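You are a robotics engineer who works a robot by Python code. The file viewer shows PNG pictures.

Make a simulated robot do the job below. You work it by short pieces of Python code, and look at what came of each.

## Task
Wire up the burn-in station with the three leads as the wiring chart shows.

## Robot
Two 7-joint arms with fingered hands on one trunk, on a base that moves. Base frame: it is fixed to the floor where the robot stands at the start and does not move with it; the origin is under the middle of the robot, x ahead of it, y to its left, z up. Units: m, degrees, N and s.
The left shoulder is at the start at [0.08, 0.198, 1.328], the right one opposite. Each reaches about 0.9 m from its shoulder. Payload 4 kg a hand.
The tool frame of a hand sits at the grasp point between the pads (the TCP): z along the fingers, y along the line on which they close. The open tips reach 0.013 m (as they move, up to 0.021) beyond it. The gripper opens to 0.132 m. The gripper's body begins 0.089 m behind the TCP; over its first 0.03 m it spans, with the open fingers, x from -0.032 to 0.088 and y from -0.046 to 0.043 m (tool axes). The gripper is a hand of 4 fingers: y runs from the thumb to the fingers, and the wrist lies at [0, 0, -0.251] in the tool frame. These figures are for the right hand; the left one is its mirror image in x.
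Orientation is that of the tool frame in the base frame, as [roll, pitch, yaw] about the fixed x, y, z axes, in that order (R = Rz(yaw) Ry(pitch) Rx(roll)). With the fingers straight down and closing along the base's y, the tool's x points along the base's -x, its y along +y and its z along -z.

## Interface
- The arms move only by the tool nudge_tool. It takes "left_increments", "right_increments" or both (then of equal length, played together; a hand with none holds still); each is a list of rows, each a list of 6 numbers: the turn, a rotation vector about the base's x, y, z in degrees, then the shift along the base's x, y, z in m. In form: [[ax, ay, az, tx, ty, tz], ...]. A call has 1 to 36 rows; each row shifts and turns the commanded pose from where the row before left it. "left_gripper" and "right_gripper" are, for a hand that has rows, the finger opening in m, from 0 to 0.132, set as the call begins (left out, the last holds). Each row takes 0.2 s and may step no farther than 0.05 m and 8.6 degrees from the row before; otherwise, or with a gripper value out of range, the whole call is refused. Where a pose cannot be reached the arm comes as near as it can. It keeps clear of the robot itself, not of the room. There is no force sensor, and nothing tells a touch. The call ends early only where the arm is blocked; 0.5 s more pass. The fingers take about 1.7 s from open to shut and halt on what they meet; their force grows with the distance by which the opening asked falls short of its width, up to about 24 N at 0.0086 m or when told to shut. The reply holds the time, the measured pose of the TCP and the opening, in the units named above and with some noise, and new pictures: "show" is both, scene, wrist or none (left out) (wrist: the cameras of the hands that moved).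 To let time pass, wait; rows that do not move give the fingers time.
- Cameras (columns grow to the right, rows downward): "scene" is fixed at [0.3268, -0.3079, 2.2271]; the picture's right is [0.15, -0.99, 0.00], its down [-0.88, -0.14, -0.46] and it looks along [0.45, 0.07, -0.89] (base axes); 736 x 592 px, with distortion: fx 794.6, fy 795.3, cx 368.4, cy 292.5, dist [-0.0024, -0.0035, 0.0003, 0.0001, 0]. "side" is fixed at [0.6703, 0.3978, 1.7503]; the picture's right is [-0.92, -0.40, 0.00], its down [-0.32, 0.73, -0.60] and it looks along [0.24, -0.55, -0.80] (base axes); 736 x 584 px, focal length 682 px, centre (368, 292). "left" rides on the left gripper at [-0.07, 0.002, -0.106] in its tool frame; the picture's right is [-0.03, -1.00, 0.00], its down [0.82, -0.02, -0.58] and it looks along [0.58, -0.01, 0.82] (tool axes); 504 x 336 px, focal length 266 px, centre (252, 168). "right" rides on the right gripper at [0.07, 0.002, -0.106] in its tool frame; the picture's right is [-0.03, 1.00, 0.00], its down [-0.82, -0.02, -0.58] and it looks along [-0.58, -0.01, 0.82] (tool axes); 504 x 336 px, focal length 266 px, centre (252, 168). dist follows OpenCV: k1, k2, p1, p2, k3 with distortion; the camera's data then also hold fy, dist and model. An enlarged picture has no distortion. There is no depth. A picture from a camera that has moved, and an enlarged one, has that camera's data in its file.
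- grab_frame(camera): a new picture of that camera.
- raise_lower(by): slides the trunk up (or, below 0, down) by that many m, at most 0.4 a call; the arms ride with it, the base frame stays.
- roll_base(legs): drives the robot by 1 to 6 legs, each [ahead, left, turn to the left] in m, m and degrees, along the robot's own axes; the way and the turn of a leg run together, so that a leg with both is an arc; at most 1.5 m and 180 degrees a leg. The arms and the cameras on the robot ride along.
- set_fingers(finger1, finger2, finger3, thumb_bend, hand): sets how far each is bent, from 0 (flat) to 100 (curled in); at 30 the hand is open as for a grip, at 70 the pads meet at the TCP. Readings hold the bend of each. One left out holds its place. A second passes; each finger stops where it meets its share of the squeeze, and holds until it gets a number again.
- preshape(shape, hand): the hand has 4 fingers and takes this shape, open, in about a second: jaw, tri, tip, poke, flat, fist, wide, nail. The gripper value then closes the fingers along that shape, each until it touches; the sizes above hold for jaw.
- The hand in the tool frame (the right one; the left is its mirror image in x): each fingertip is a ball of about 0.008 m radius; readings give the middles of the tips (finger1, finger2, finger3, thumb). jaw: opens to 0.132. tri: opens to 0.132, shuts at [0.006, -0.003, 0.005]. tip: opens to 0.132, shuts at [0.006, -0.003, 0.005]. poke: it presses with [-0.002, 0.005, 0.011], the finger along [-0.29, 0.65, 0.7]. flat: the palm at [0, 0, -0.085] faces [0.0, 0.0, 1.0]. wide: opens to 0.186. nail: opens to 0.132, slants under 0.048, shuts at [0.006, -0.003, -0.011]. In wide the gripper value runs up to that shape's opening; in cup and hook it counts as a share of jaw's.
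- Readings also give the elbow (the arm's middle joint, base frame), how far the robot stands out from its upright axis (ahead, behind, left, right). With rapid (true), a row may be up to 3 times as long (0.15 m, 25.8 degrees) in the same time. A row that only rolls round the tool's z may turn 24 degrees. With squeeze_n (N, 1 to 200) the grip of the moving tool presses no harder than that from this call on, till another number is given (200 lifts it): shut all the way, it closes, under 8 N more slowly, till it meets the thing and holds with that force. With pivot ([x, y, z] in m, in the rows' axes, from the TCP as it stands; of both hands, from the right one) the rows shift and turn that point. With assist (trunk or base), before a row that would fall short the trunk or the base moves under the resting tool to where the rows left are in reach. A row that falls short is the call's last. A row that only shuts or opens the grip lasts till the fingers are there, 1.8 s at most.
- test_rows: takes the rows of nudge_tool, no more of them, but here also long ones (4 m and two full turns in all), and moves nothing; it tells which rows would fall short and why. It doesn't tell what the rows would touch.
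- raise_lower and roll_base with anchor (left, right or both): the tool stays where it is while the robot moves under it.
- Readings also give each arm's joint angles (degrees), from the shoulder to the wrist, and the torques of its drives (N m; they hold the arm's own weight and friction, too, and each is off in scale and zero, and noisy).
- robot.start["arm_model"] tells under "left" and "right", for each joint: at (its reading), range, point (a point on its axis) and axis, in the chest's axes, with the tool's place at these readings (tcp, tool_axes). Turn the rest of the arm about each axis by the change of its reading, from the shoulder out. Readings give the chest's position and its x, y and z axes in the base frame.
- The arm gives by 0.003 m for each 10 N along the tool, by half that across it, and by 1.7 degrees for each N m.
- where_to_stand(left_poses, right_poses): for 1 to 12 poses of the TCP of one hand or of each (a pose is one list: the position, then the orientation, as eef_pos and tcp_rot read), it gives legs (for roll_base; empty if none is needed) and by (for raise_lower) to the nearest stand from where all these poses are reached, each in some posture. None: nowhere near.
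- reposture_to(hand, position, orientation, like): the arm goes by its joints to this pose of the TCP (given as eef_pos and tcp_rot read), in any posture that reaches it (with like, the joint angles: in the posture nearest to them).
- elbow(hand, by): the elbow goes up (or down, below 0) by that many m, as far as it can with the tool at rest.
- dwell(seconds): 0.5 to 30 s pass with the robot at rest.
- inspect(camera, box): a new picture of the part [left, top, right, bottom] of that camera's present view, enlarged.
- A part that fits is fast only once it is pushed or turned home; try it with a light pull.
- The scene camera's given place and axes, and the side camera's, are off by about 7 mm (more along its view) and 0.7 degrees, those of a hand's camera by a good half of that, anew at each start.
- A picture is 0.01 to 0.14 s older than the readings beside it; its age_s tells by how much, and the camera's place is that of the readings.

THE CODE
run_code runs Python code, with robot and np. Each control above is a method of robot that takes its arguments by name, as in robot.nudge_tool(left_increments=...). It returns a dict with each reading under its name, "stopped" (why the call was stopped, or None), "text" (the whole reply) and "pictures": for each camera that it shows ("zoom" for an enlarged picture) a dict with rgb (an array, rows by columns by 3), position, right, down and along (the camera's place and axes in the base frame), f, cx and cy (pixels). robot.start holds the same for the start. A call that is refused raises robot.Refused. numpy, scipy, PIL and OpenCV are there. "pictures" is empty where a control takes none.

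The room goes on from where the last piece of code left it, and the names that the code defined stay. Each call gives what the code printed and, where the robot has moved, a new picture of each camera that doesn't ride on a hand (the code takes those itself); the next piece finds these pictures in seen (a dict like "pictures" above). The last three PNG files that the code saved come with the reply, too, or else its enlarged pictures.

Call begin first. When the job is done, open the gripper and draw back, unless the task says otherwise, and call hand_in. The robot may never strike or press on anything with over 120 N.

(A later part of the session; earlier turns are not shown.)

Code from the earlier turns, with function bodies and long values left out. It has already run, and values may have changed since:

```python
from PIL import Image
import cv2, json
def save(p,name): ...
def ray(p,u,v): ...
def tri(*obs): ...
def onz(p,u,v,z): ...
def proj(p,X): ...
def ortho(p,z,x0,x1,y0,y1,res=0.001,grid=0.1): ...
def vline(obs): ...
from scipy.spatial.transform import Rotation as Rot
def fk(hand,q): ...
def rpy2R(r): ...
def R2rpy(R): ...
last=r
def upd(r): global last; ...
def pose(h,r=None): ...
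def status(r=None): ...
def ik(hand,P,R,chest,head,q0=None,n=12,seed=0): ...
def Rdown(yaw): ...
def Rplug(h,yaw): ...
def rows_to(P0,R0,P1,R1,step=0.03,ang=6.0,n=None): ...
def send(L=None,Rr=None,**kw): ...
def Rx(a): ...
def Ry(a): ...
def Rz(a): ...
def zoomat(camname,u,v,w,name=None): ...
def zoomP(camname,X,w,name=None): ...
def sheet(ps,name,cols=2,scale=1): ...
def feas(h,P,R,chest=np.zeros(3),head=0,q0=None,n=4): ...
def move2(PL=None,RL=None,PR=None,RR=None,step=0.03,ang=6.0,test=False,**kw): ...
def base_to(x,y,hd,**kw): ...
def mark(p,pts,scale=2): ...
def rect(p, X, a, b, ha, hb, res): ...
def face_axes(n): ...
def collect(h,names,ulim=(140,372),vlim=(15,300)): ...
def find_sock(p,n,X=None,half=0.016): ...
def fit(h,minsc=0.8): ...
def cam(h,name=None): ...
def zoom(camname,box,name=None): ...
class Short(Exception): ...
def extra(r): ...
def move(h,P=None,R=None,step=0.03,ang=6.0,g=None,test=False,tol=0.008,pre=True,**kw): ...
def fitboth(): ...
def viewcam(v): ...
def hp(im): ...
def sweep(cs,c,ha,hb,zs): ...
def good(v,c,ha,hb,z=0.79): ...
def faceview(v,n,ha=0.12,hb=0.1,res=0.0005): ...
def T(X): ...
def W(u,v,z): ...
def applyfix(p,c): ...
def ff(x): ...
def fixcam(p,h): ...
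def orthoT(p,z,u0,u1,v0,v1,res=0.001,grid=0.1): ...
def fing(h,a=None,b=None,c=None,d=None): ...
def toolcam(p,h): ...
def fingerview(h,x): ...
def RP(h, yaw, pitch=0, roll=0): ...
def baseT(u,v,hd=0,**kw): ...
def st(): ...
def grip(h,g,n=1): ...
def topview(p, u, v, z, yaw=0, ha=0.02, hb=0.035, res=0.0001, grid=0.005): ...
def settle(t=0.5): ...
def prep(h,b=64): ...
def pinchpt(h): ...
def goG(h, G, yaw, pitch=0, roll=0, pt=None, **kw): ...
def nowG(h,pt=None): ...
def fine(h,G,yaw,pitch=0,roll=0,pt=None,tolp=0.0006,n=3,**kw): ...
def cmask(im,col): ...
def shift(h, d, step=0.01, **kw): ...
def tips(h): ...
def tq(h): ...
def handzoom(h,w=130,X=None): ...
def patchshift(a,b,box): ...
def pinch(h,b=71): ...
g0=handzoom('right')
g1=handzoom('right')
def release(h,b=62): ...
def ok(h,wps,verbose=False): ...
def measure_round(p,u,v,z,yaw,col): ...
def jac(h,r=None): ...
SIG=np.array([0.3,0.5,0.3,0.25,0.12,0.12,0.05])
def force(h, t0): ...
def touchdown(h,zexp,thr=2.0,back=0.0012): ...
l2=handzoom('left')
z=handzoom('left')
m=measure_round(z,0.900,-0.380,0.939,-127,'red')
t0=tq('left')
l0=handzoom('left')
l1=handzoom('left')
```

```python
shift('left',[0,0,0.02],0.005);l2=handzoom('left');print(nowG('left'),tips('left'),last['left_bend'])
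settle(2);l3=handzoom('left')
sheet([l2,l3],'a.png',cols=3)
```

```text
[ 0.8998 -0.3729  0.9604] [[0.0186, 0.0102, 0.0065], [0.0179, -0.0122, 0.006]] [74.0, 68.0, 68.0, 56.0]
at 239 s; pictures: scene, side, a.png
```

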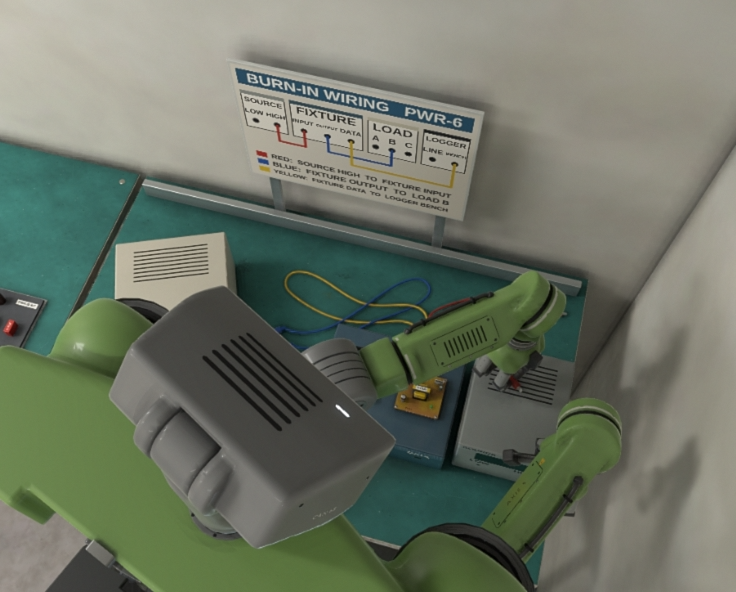

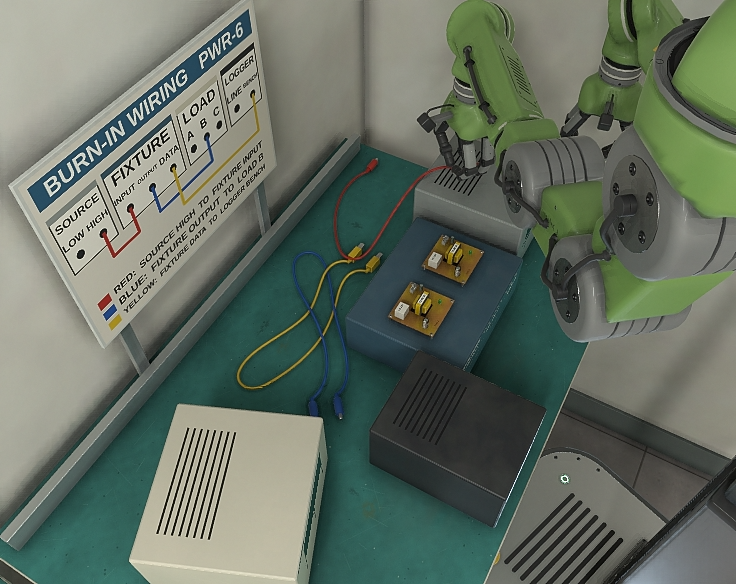

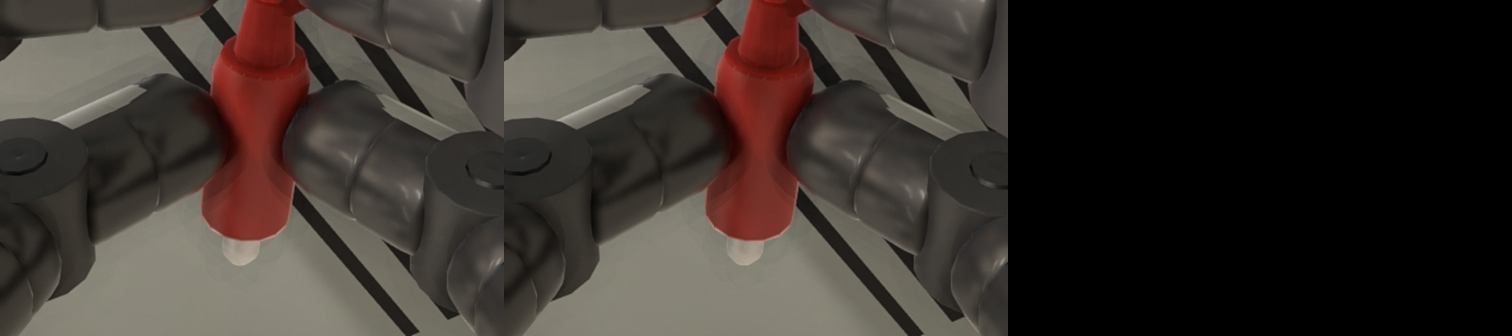

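```python
def inhand_round(h,p,zplane,yaw,col):
    G=T(p['P']+p['R']@pinchpt(h));m=measure_round(p,G[0],G[1],zplane,yaw,col)
    d=Rz(m['yaw']-6.2)@np.array([1.,0,0]);sh=p['R'].T@(W(*m['sh'])-p['P']);ax=p['R'].T@d
    return m,sh,ax
try: print(inhand_round('left',l1,0.939,-126,'red'))
except Exception as e:print(e)
Image.fromarray(topview(l1,0.899,-0.373,0.939,-126,0.02,0.035)).save('a.png')
goG('left',[0.92,-0.36,1.0],-120,step=0.015)
goG('left',[0.97,-0.14,0.99],-70,step=0.02)
baseT(0.49,-0.11,0,anchor='left')
st()
```

```text
({'sh': array([ 0.8879, -0.3843,  0.939 ]), 'G': array([ 0.8977, -0.3723,  0.939 ]), 'yaw': -129.3, 'w': 12.8, 'n': 97}, array([0.0334, 0.0011, 0.008 ]), array([0.9984, 0.0568, 0.0015]))
base [0.4758, -0.1579, -6.4] []
left T [ 0.9636 -0.1223  0.9933] yaw -70.1 pitch -0.3 roll -0.2 bend [74.0, 68.0, 68.0, 56.0] q [-28, -8, 69, 45, 130, 134, -2] elb [0.69 0.02 1.2 ]
right T [ 0.8764 -0.3462  0.9999] yaw -60.1 pitch 0.1 roll 0.0 bend [74.0, 62.0, 62.0, 57.0] q [7, -37, 68, 85, 114, 154, 78] elb [ 0.59 -0.31  1.16]
base T [ 0.4901 -0.1056] -0.2 chest z 1.414 t 247.9
at 248 s; pictures: scene, side, a.png
```

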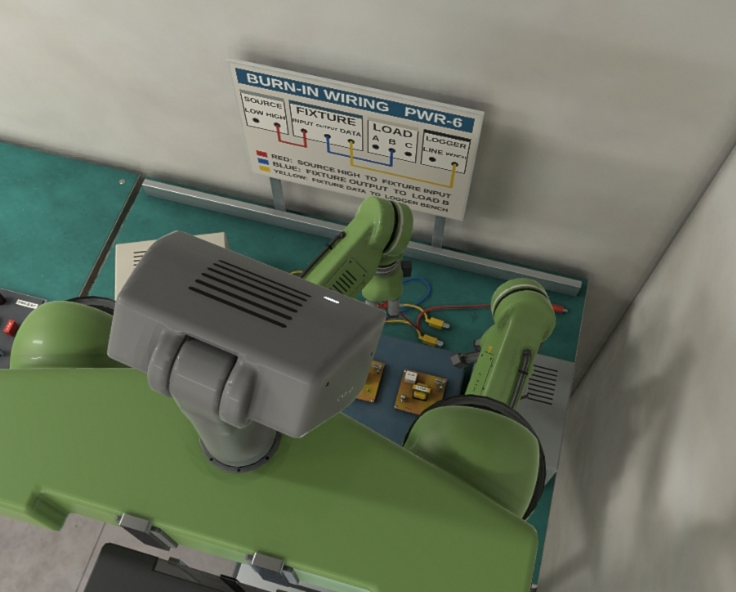

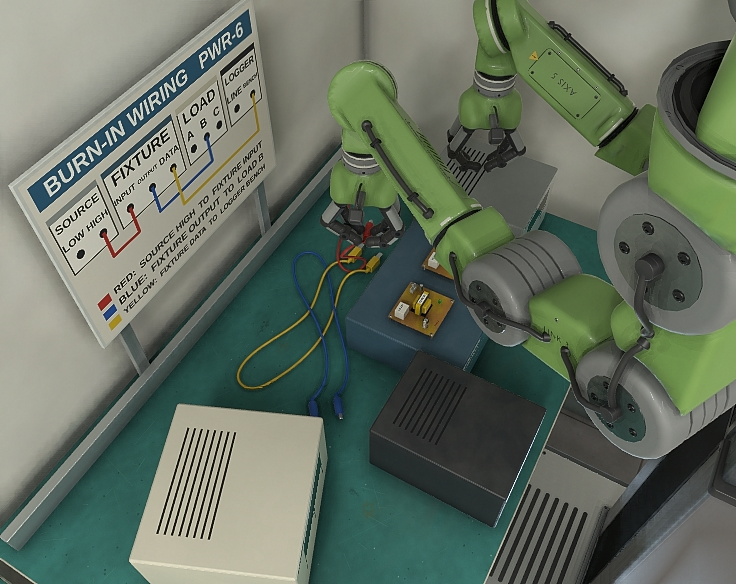

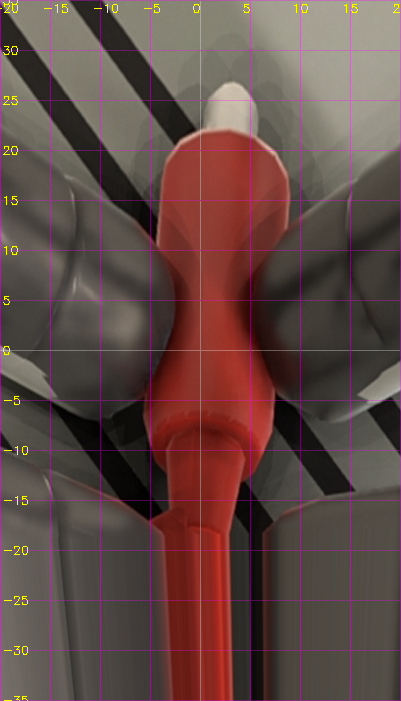

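```python
a=zoom('scene',[400,280,580,370])
move('right',W(1.06,-0.38,1.04),RP('right',-90))
upd(robot.raise_lower(by=-0.09,anchor='left'));st()
goG('right',[1.105,-0.42,0.89],-90)
p=cam('right');z=zoomP('right',W(1.125,-0.445,0.8075),130)
sheet([a,mark(p,{},1.4),topview(z,1.125,-0.44,0.8075,-90,0.035,0.029)],'a.png',cols=2)
```

```text
left T [ 0.9631 -0.1223  0.9943] yaw -70.1 pitch -0.3 roll -0.2 bend [74.0, 68.0, 68.0, 56.0] q [-28, -8, 75, 45, 121, 147, -11] elb [0.7  0.02 1.16]
right T [ 1.0613 -0.3781  0.9646] yaw -90.2 pitch 0.1 roll 0.2 bend [74.0, 62.0, 62.0, 57.0] q [8, 14, 42, 57, 121, 146, 113] elb [ 0.76 -0.33  1.14]
base T [ 0.4901 -0.1056] -0.2 chest z 1.3649 t 254.2
at 255 s; pictures: scene, side, a.png
```

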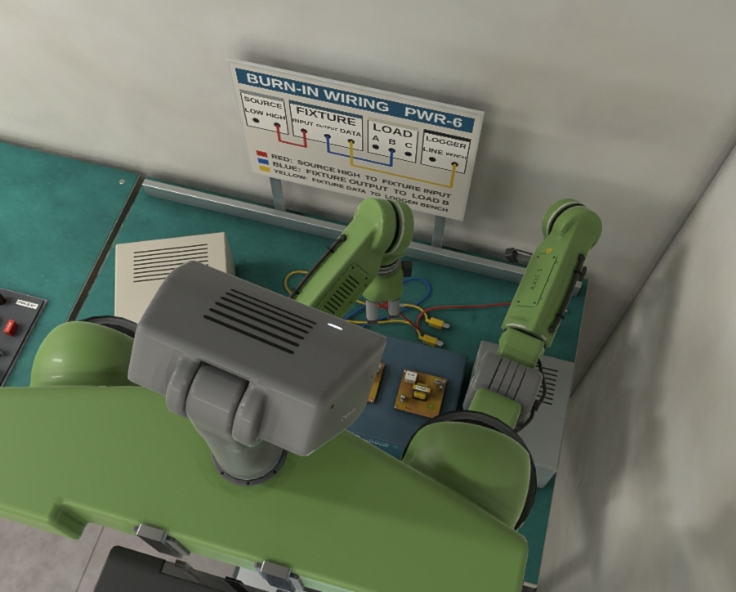

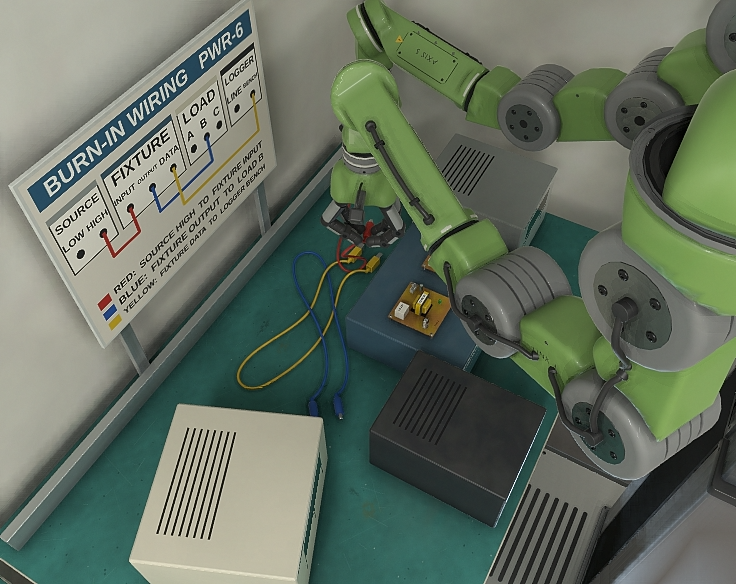

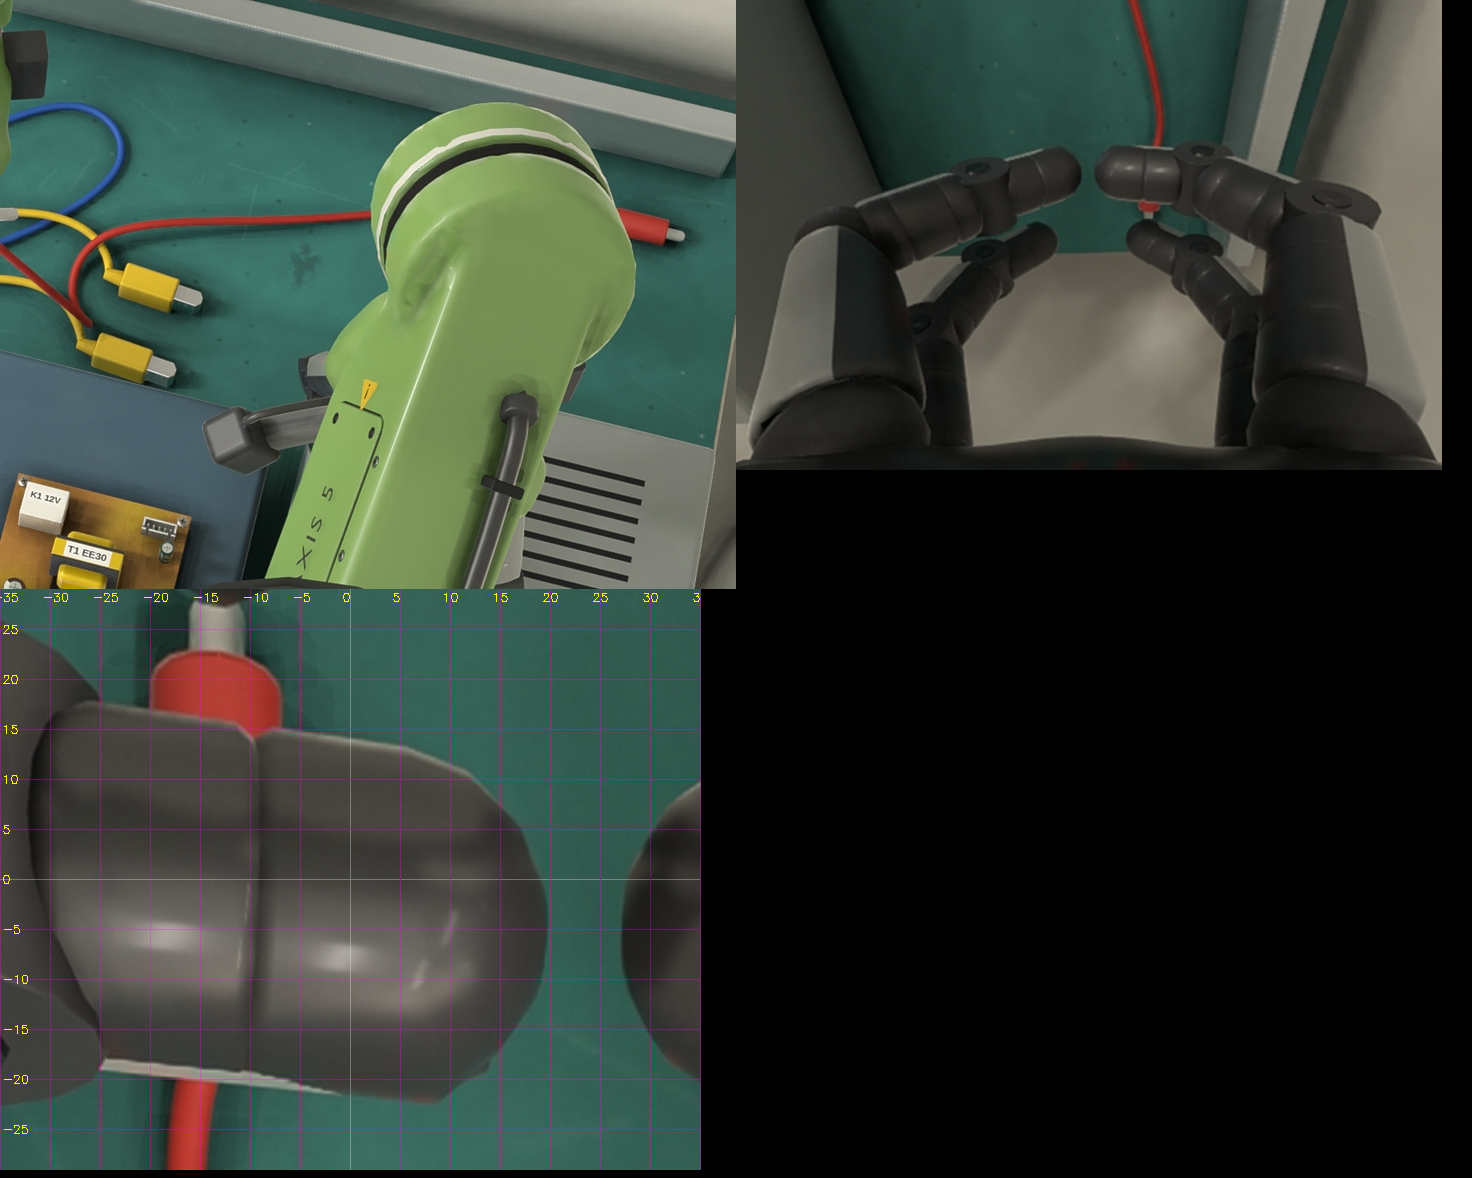

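```python
goG('right',[1.09,-0.39,0.93],-90)
ims=[]
for G in([0.96,0.0,0.995],[0.94,0.07,1.0],[0.925,0.12,1.0]):
    goG('left',G,0,step=0.015);ims.append(cam('right'))
ims.append(handzoom('left'))
sheet(ims,'a.png',cols=2);st()
```

```text
left T [0.9056 0.1225 1.0056] yaw -0.1 pitch 0.2 roll 0.0 bend [74.0, 68.0, 68.0, 56.0] q [6, -41, 90, 66, 116, 153, 20] elb [0.61 0.09 1.16]
right T [ 1.0878 -0.3719  0.9353] yaw -89.7 pitch 0.1 roll -0.1 bend [74.0, 62.0, 62.0, 57.0] q [7, 24, 26, 57, 129, 136, 122] elb [ 0.79 -0.33  1.13]
base T [ 0.4901 -0.1056] -0.2 chest z 1.3702 t 262.7
at 263 s; pictures: scene, side, a.png
```

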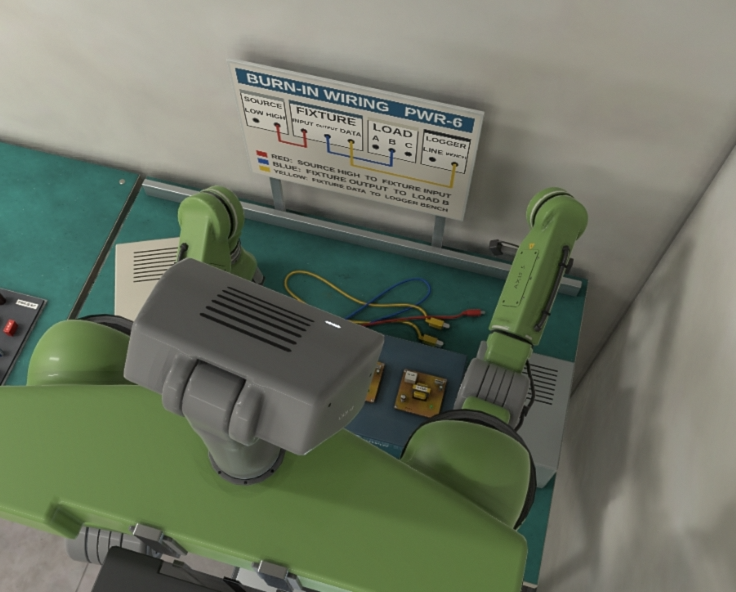

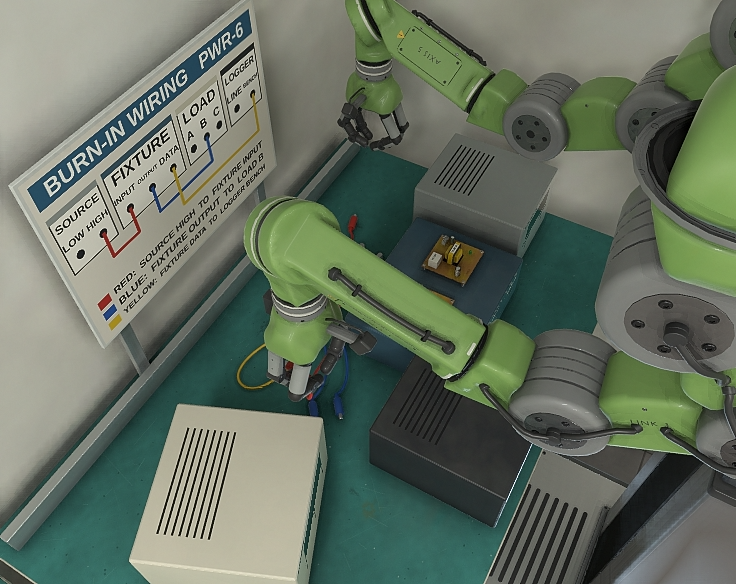

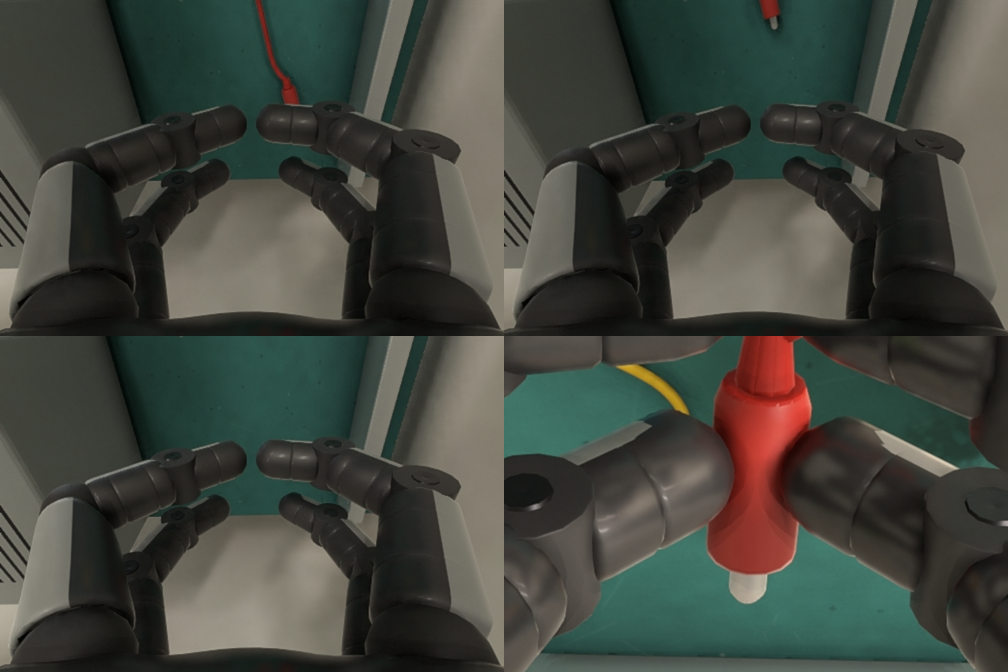

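```python
goG('left',[0.95,0.06,0.99],0,step=0.015)
zs_=zoom('scene',[430,285,510,345])
m=cmask(zs_['rgb'],'red');m=cv2.erode(m.astype(np.uint8),np.ones((37,37)))>0
yy,xx=np.where(m);c=T(onz(zs_,xx.mean(),yy.mean(),0.8075));print(c)
Image.fromarray(topview(zs_,c[0],c[1],0.8075,-70,0.03,0.035)).save('b.png')
goG('right',[c[0],c[1]-0.003,0.90],-70)
goG('right',[c[0],c[1]-0.003,0.83],-70,step=0.015)
z=handzoom('right',160);print(nowG('right'))
m=measure_round(z,c[0],c[1],0.8075,-70,'red');print(m)
sheet([topview(z,c[0],c[1],0.8075,-70,0.025,0.035),cam('right')],'a.png')
```

```text
[ 1.0856 -0.2855  0.8075]
[ 1.0879 -0.2871  0.8326]
{'sh': array([ 1.0905, -0.2999,  0.8075]), 'G': array([ 1.086 , -0.285 ,  0.8075]), 'yaw': -72.8, 'w': 12.9, 'n': 192}
at 269 s; pictures: scene, side, b.png, a.png
```

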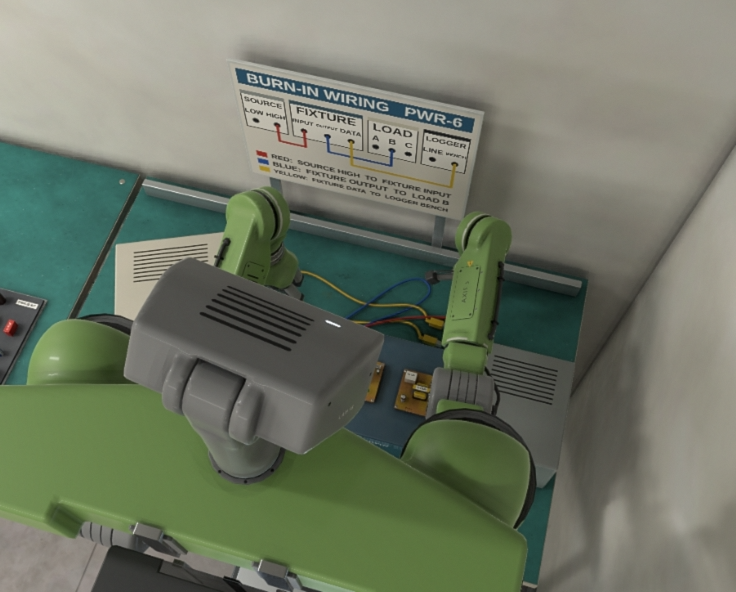

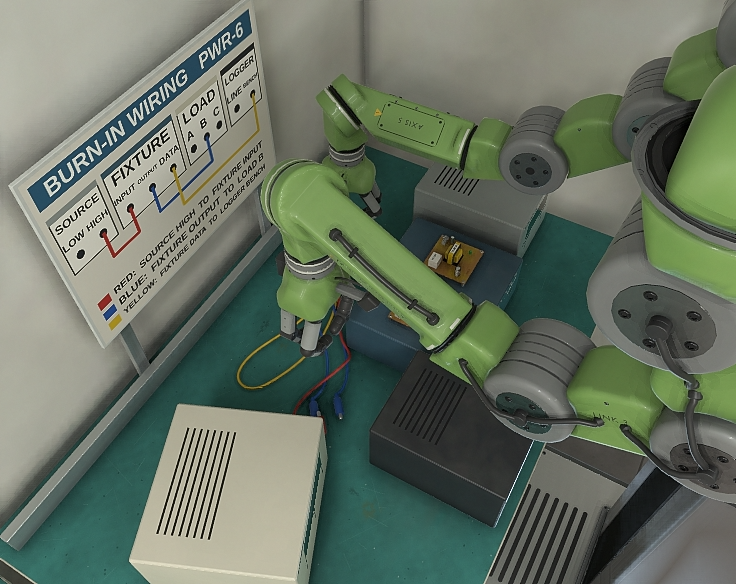

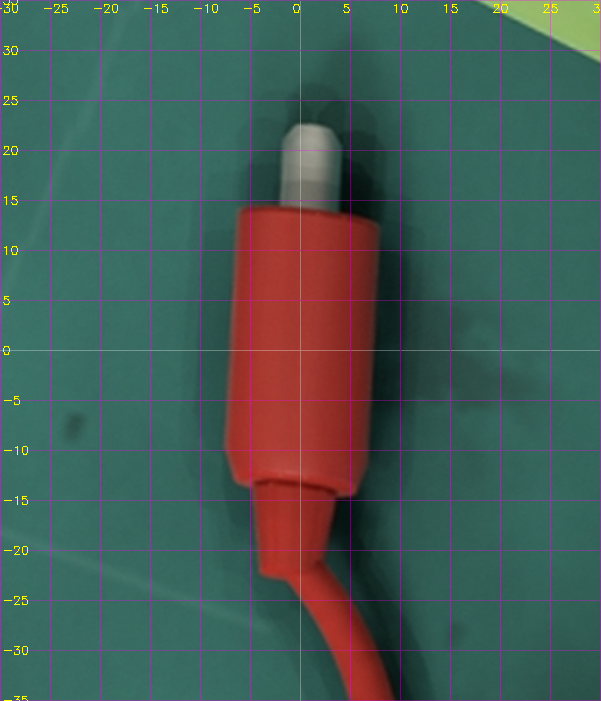

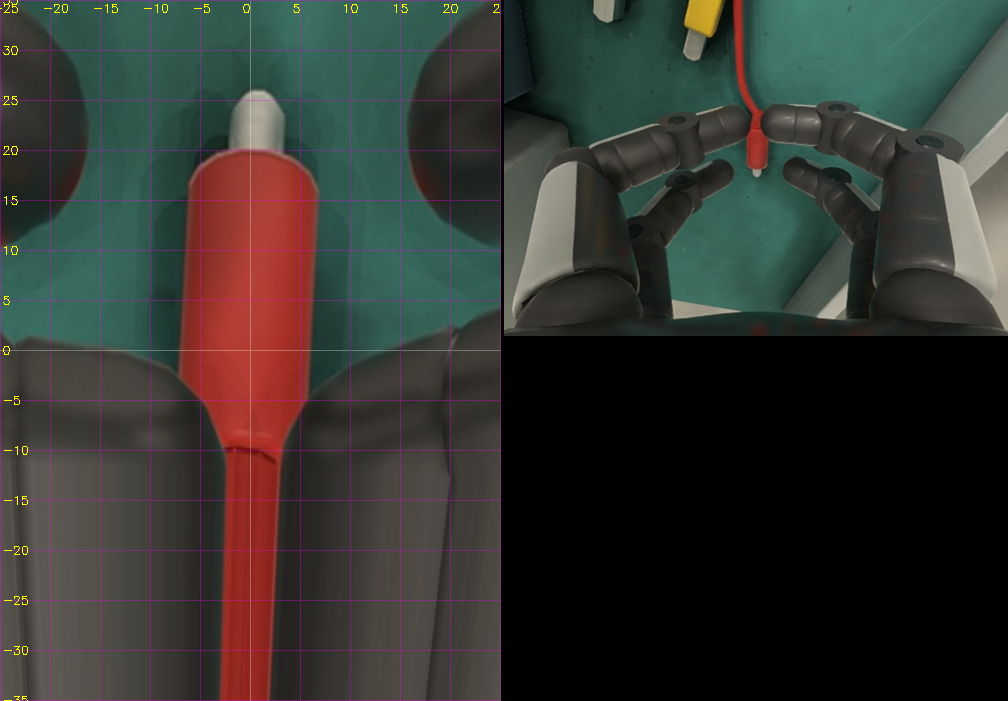

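```python
def turn(h,dyaw,pt=None,d=(0,0,0),axis=(0,0,1)):
    # dead-reckoned turn about the pinch point plus a shift (table frame)
    P,R=pose(h);pt=pinchpt(h) if pt is None else pt;dR=Rot.from_rotvec(W(*axis)*dyaw,degrees=True).as_matrix()
    rows=rows_to(P,R,P+R@pt-dR@R@pt+W(*d),dR@R,0.006,4)
    return send(L=rows) if h=='left' else send(Rr=rows)
def hyaw(h,R=None):
    R=pose(h)[1] if R is None else R
    f=T(R@np.array([-1. if h=='right' else 1.,0,0]));return np.degrees(np.arctan2(f[1],f[0]))
def wrap(a):return (a+180)%360-180
def centre(h,meas,zax,zto):
    z=handzoom(h,160);G=T(z['P']+z['R']@pinchpt(h));m=meas(z,G[0],G[1],zax,hyaw(h))
    d=m['G']-G;d[2]=zto-G[2];dy=wrap(m['yaw']-hyaw(h));print('centre',d,round(dy,1),m['w'],m['n'])
    if np.abs(d[:2]).max()>0.012 or abs(dy)>15: raise Short('odd measure')
    turn(h,dy,d=d);return z
def lower_to(h,zt,thr=1.5):
    t0=tq(h);log=[]
    for i in range(8):
        dz=zt-nowG(h)[2]
        if dz>-0.0005:break
        shift(h,[0,0,max(dz,-0.0015)]);F=force(h,t0);log.append((float(round(nowG(h)[2],4)),float(round(F[2],1))))
        if F[2]>thr:break
    print('lower',log)
mred=lambda z,u,v,zz,y:measure_round(z,u,v,zz,y,'red')
release('right',63.5)
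centre('right',mred,0.8075,0.820);centre('right',mred,0.8075,0.814)
lower_to('right',0.8098)
r0=handzoom('right');print(inhand_round('right',r0,0.8075,hyaw('right'),'red'))
pinch('right',72);r1=handzoom('right');print(inhand_round('right',r1,0.8075,hyaw('right'),'red'))
shift('right',[0,0,0.025],0.005);r2=handzoom('right');print(tips('right'))
sheet([r0,r1,r2],'a.png',cols=3)
```

```text
release right [74.0, 63.0, 63.0, 57.0] [[-0.0189, 0.0199, 0.0054], [-0.0183, -0.0194, 0.005]]
centre [-0.001   0.0024 -0.0131] -2.6 12.8 190
centre [-0.      0.0004 -0.0032] -0.8 12.6 243
lower [(0.8119, -0.0), (0.8104, 0.6), (0.8098, 0.5)]
({'sh': array([ 1.0907, -0.2982,  0.8075]), 'G': array([ 1.0863, -0.2834,  0.8075]), 'yaw': -73.4, 'w': 12.6, 'n': 238}, array([-0.0329, -0.0005,  0.0076]), array([-1., -0.,  0.]))
pinch right [74.0, 68.0, 68.0, 57.0] [[-0.0173, 0.0123, 0.006], [-0.0183, -0.0104, 0.005]] [ 0.66 14.6   9.69  4.93  0.11  0.13  0.  ]
({'sh': array([ 1.0921, -0.2968,  0.8075]), 'G': array([ 1.0877, -0.2819,  0.8075]), 'yaw': -73.7, 'w': 12.5, 'n': 91}, array([-0.0324,  0.    ,  0.0077]), array([-1.    , -0.0054,  0.0028]))
[[-0.0173, 0.0123, 0.006], [-0.0178, -0.0112, 0.0057]]
at 277 s; pictures: scene, side, a.png
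```

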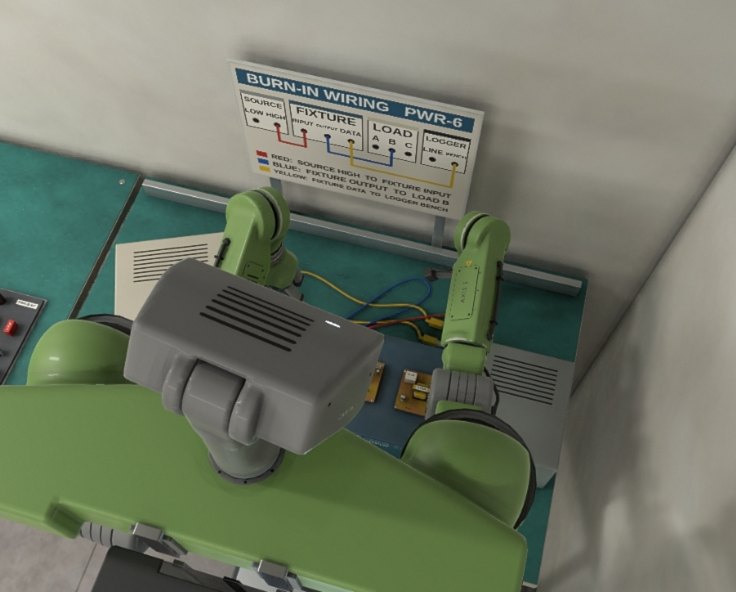

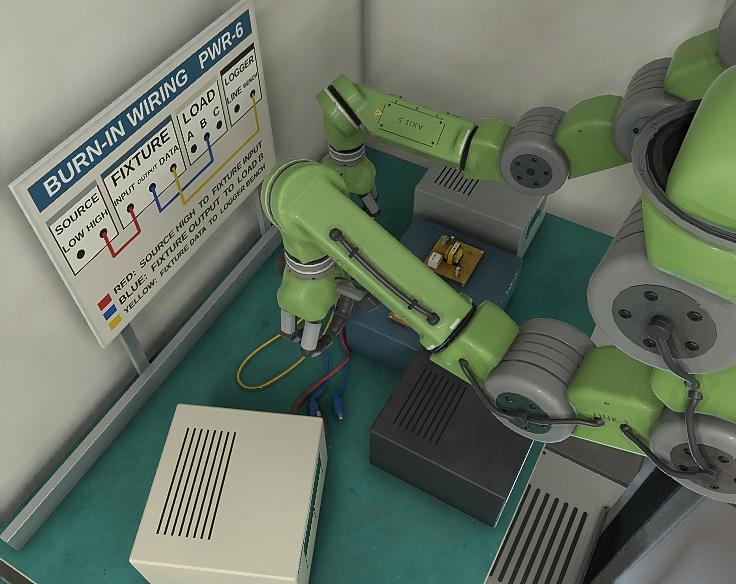

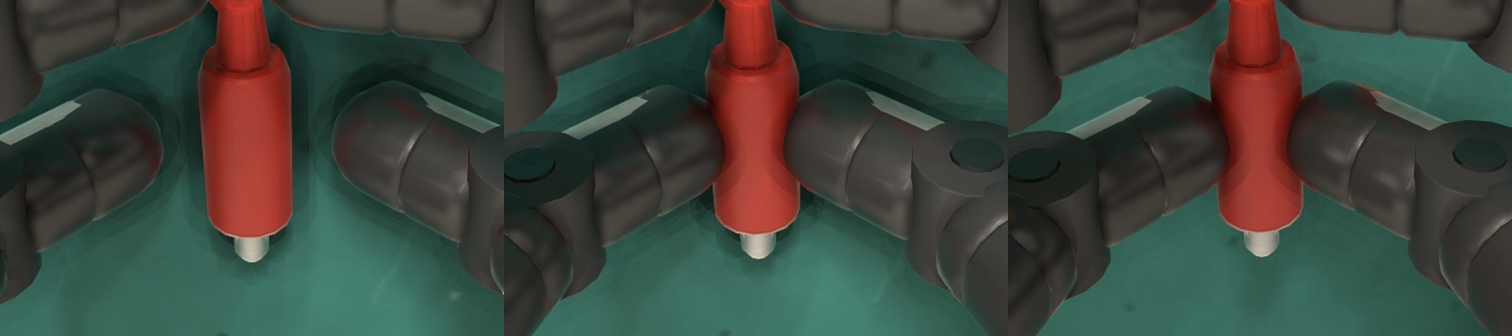

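```python
def go2(GL,yl,GR,yr,rl=0,rr=0,step=0.02,ang=5):
    RL=RP('left',yl,0,rl);RR=RP('right',yr,0,rr);PL=W(*GL)-RL@pinchpt('left');PR=W(*GR)-RR@pinchpt('right')
    a,A=pose('left');b,B=pose('right')
    n=max(len(rows_to(a,A,PL,RL,step,ang)),len(rows_to(b,B,PR,RR,step,ang)))
    L=rows_to(a,A,PL,RL,n=n);Rr=rows_to(b,B,PR,RR,n=n)
    t=robot.test_rows(left_increments=L[:36],right_increments=Rr[:36])['text']
    if 'fall short' in t: raise Short(t)
    r=send(L=L,Rr=Rr)
    for h,P in(('left',PL),('right',PR)):
        if np.linalg.norm(pose(h)[0]-P)>0.008 or r.get('stopped'): raise Short(str((h,pose(h)[0]-P,extra(r))))
go2([0.99,0.07,1.0],0,[1.06,-0.29,0.97],-70)
go2([1.03,0.08,1.04],0,[1.04,-0.31,1.04],0)
upd(robot.raise_lower(by=0.05));st()
sheet([handzoom('left'),handzoom('right')],'a.png')
```

```text
left T [1.0129 0.0804 1.0834] yaw 0.1 pitch 0.0 roll -0.1 bend [74.0, 71.0, 71.0, 91.0] q [-1, -8, 77, 46, 114, 155, 25] elb [0.72 0.09 1.24]
right T [ 1.0196 -0.3116  1.0865] yaw 0.0 pitch -0.6 roll -0.2 bend [74.0, 68.0, 68.0, 57.0] q [0, -5, 78, 41, 116, 153, 25] elb [ 0.72 -0.31  1.25]
base T [ 0.4901 -0.1056] -0.2 chest z 1.4289 t 283.5
at 284 s; pictures: scene, side, a.png
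```

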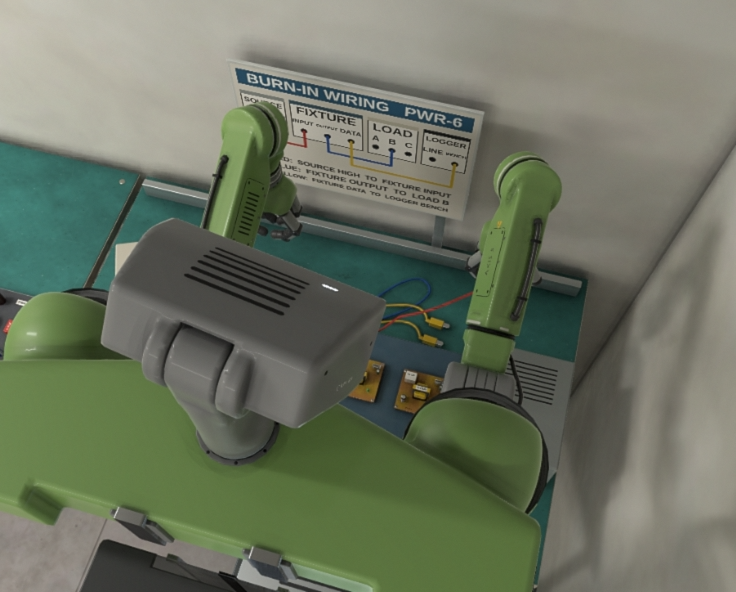

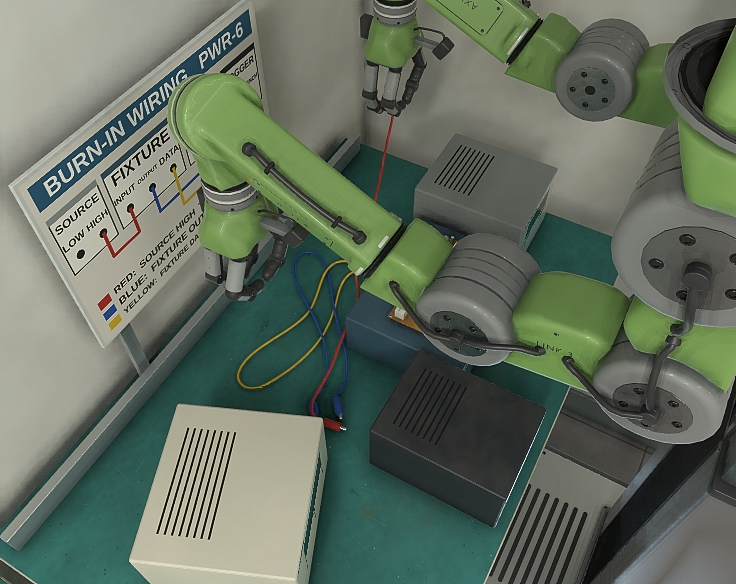

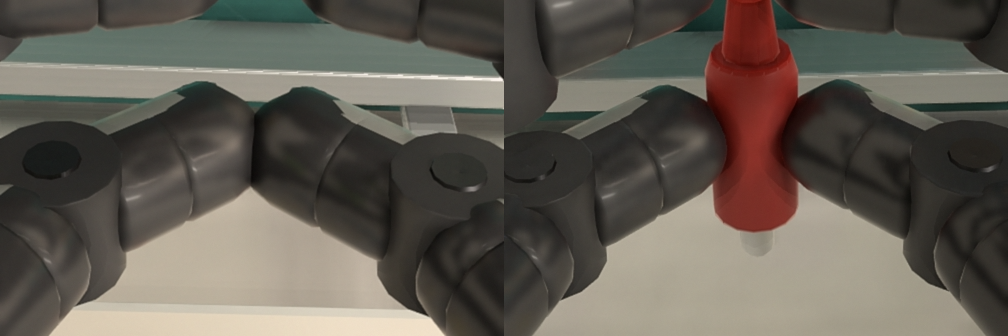

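```python
def waist(z,col='red'):
    m=cmask(z['rgb'],col);w=m[:,150:360].sum(1)
    return float(np.sort(w[110:190])[:8].mean())
print('left',[waist(z) for z in(l1,l2,l3,ims[3])],'right first',[waist(z) for z in(g0,g1)],'right',[waist(z) for z in(r1,r2,handzoom('right'))])
goG('right',[1.06,-0.31,0.96],-60,step=0.04,ang=8)
goG('right',[1.075,-0.32,0.835],-80,step=0.035,ang=8)
print(waist(handzoom('right')),tips('right'),last['clock'])
for i in range(3):
    settle(3);z=handzoom('right');print(waist(z),tips('right'),last['clock'])
sheet([z,zoom('side',[270,330,400,450])],'a.png')
```

```text
left [57.625, 50.0, 49.75, 50.5] right first [68.125, 60.75] right [62.125, 59.75, 55.625]
59.0 [[-0.0178, 0.0114, 0.0065], [-0.0182, -0.0111, 0.0058]] 287.1
62.5 [[-0.0178, 0.0114, 0.0065], [-0.0182, -0.0111, 0.0058]] 290.1
60.875 [[-0.0178, 0.0114, 0.0065], [-0.0182, -0.0111, 0.0058]] 293.1
61.625 [[-0.0178, 0.0114, 0.0065], [-0.0182, -0.0111, 0.0058]] 296.1
at 296 s; pictures: scene, side, a.png
```

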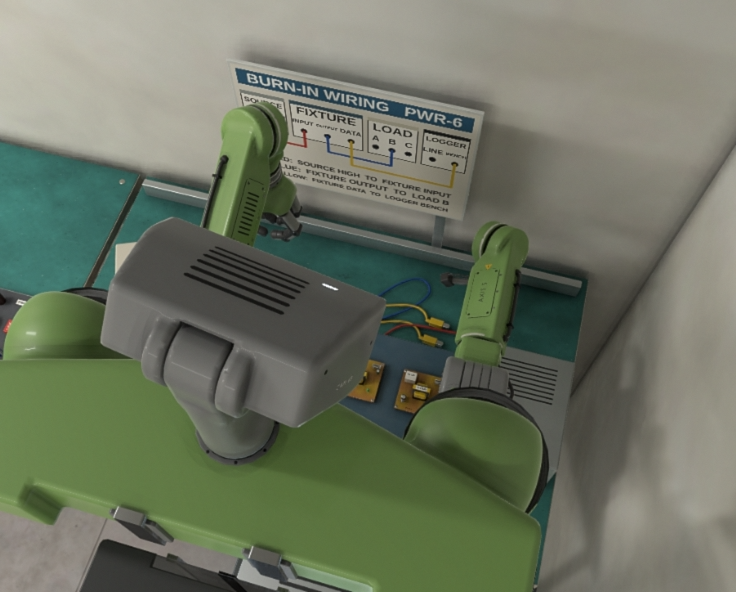

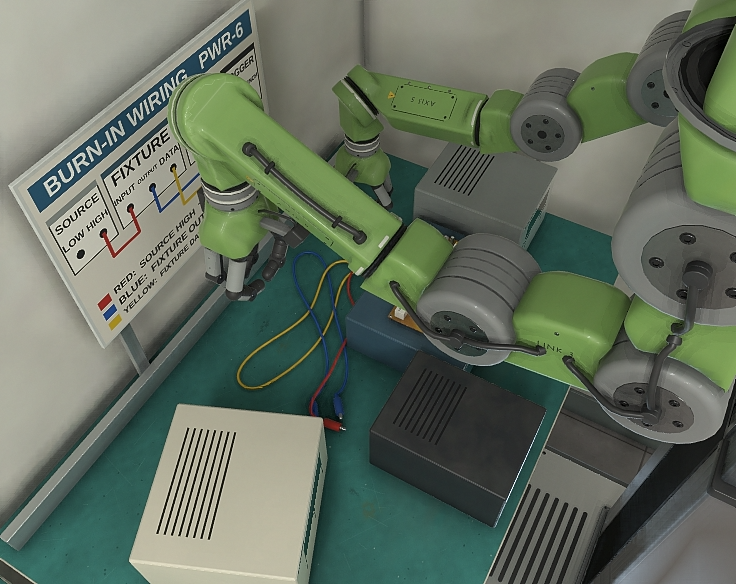

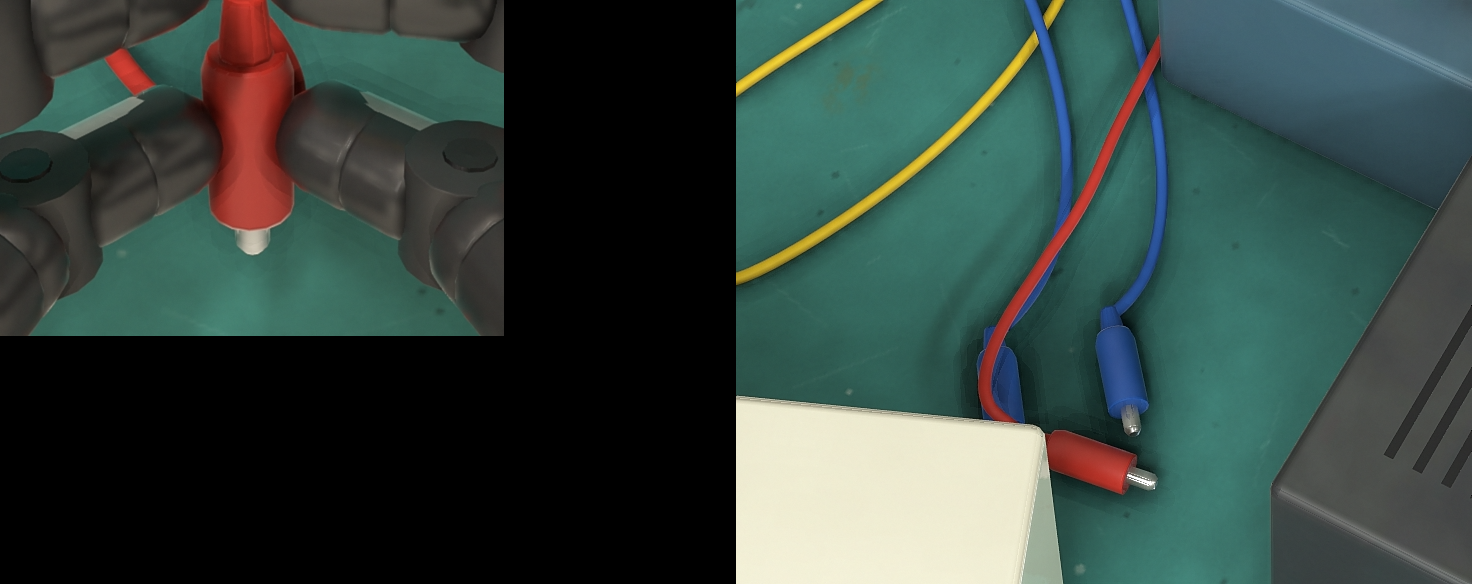

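```python
goG('right',[1.075,-0.35,0.822],-80,step=0.01)
lower_to('right',0.8100)
release('right',60)
shift('right',[0,0,0.06],0.015)
PZ={'left':0.005,'right':0.005}
def pinchpt(h): return np.array([-0.018 if h=='right' else 0.018,0,PZ[h]])
def nailprep(h,g=0.025):
    upd(robot.preshape(shape='nail',hand=h));grip(h,g);r=settle(1.0);PZ[h]=-0.011
    print(h,r[h+'_grip_width'],np.array(r[h+'_fingertips']).round(4).tolist())
nailprep('right')
goG('right',[1.075,-0.35,0.835],-80,step=0.015)
z=handzoom('right',160);print(nowG('right'))
try:print(mred(z,1.075,-0.35,0.8075,-80))
except Exception as e:print(e)
sheet([z,cam('right')],'a.png')
```

```text
lower [(0.8226, -0.0), (0.8217, 0.1), (0.8183, -0.0), (0.8187, 0.6), (0.8151, -0.0), (0.8157, 0.2), (0.814, 0.8), (0.8124, 1.4)]
release right [74.0, 60.0, 60.0, 57.0] [[-0.0181, 0.024, 0.0051], [-0.0184, -0.0234, 0.0047]]
right 0.0244 [[0.0176, 0.0204, -0.0116], [-0.0178, 0.0201, -0.0106], [-0.0179, -0.0207, -0.0112], [0.0186, -0.0205, -0.0113]]
[ 1.0742 -0.3491  0.8352]
{'sh': array([ 1.0703, -0.3696,  0.8075]), 'G': array([ 1.0673, -0.3544,  0.8075]), 'yaw': -78.9, 'w': 12.8, 'n': 265}
at 311 s; pictures: scene, side, a.png
```

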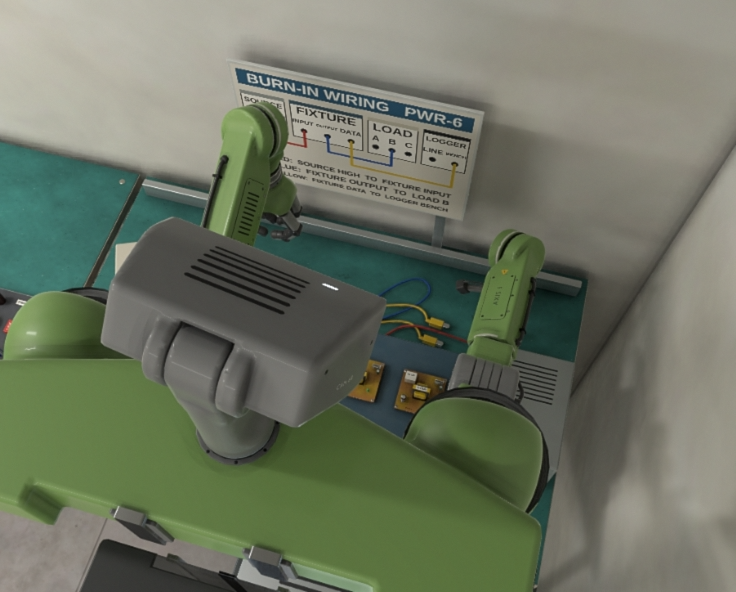

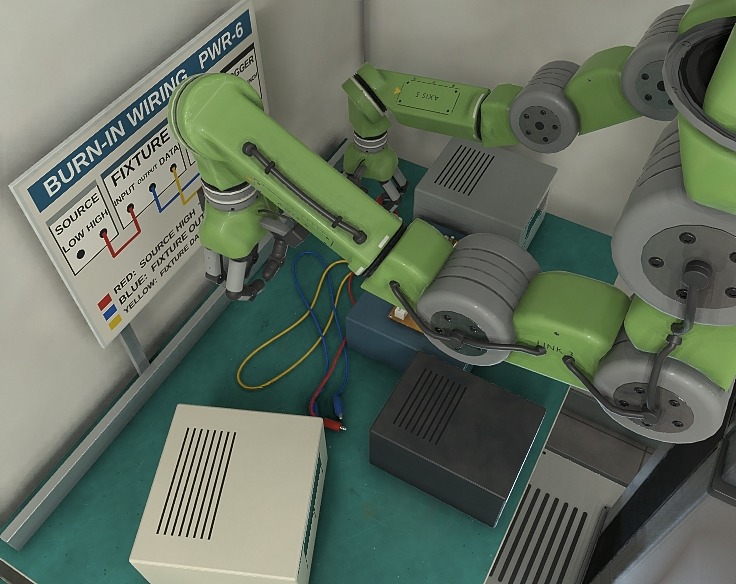

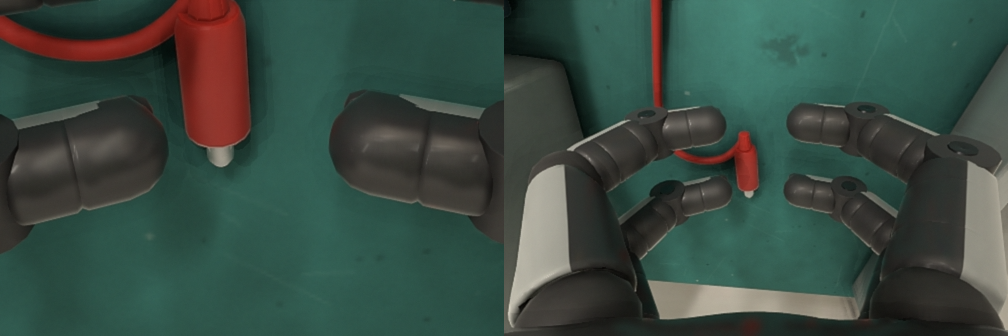

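```python
centre('right',mred,0.8075,0.824);centre('right',mred,0.8075,0.817)
t0=tq('right')
for i in range(10):
    shift('right',[0,0,-0.0012]);F=force('right',t0);print(nowG('right'),F,last['right_fingertips'][0][2],last['right_fingertips'][1][2])
    if F[2]>2.0:break
n0=handzoom('right',160)
sheet([n0,zoomP('side',W(*nowG('right')),120)],'a.png')
```

```text
centre [-0.0064 -0.0055 -0.0122] 1.2 12.9 223
centre [-0.0001 -0.0006 -0.0056] 0.5 12.7 194
[ 1.0663 -0.3543  0.8158] [-0.7731  0.1192  1.1   ] -0.0116 -0.0106
[ 1.0677 -0.3541  0.8144] [-0.9677 -0.1134  1.3453] -0.0116 -0.0106
[ 1.0681 -0.3538  0.8125] [-0.4717  0.1304  0.6622] -0.0116 -0.0106
[ 1.0681 -0.3542  0.8106] [-1.1261 -0.846   2.9447] -0.0116 -0.0106
at 314 s; pictures: scene, side, a.png
```

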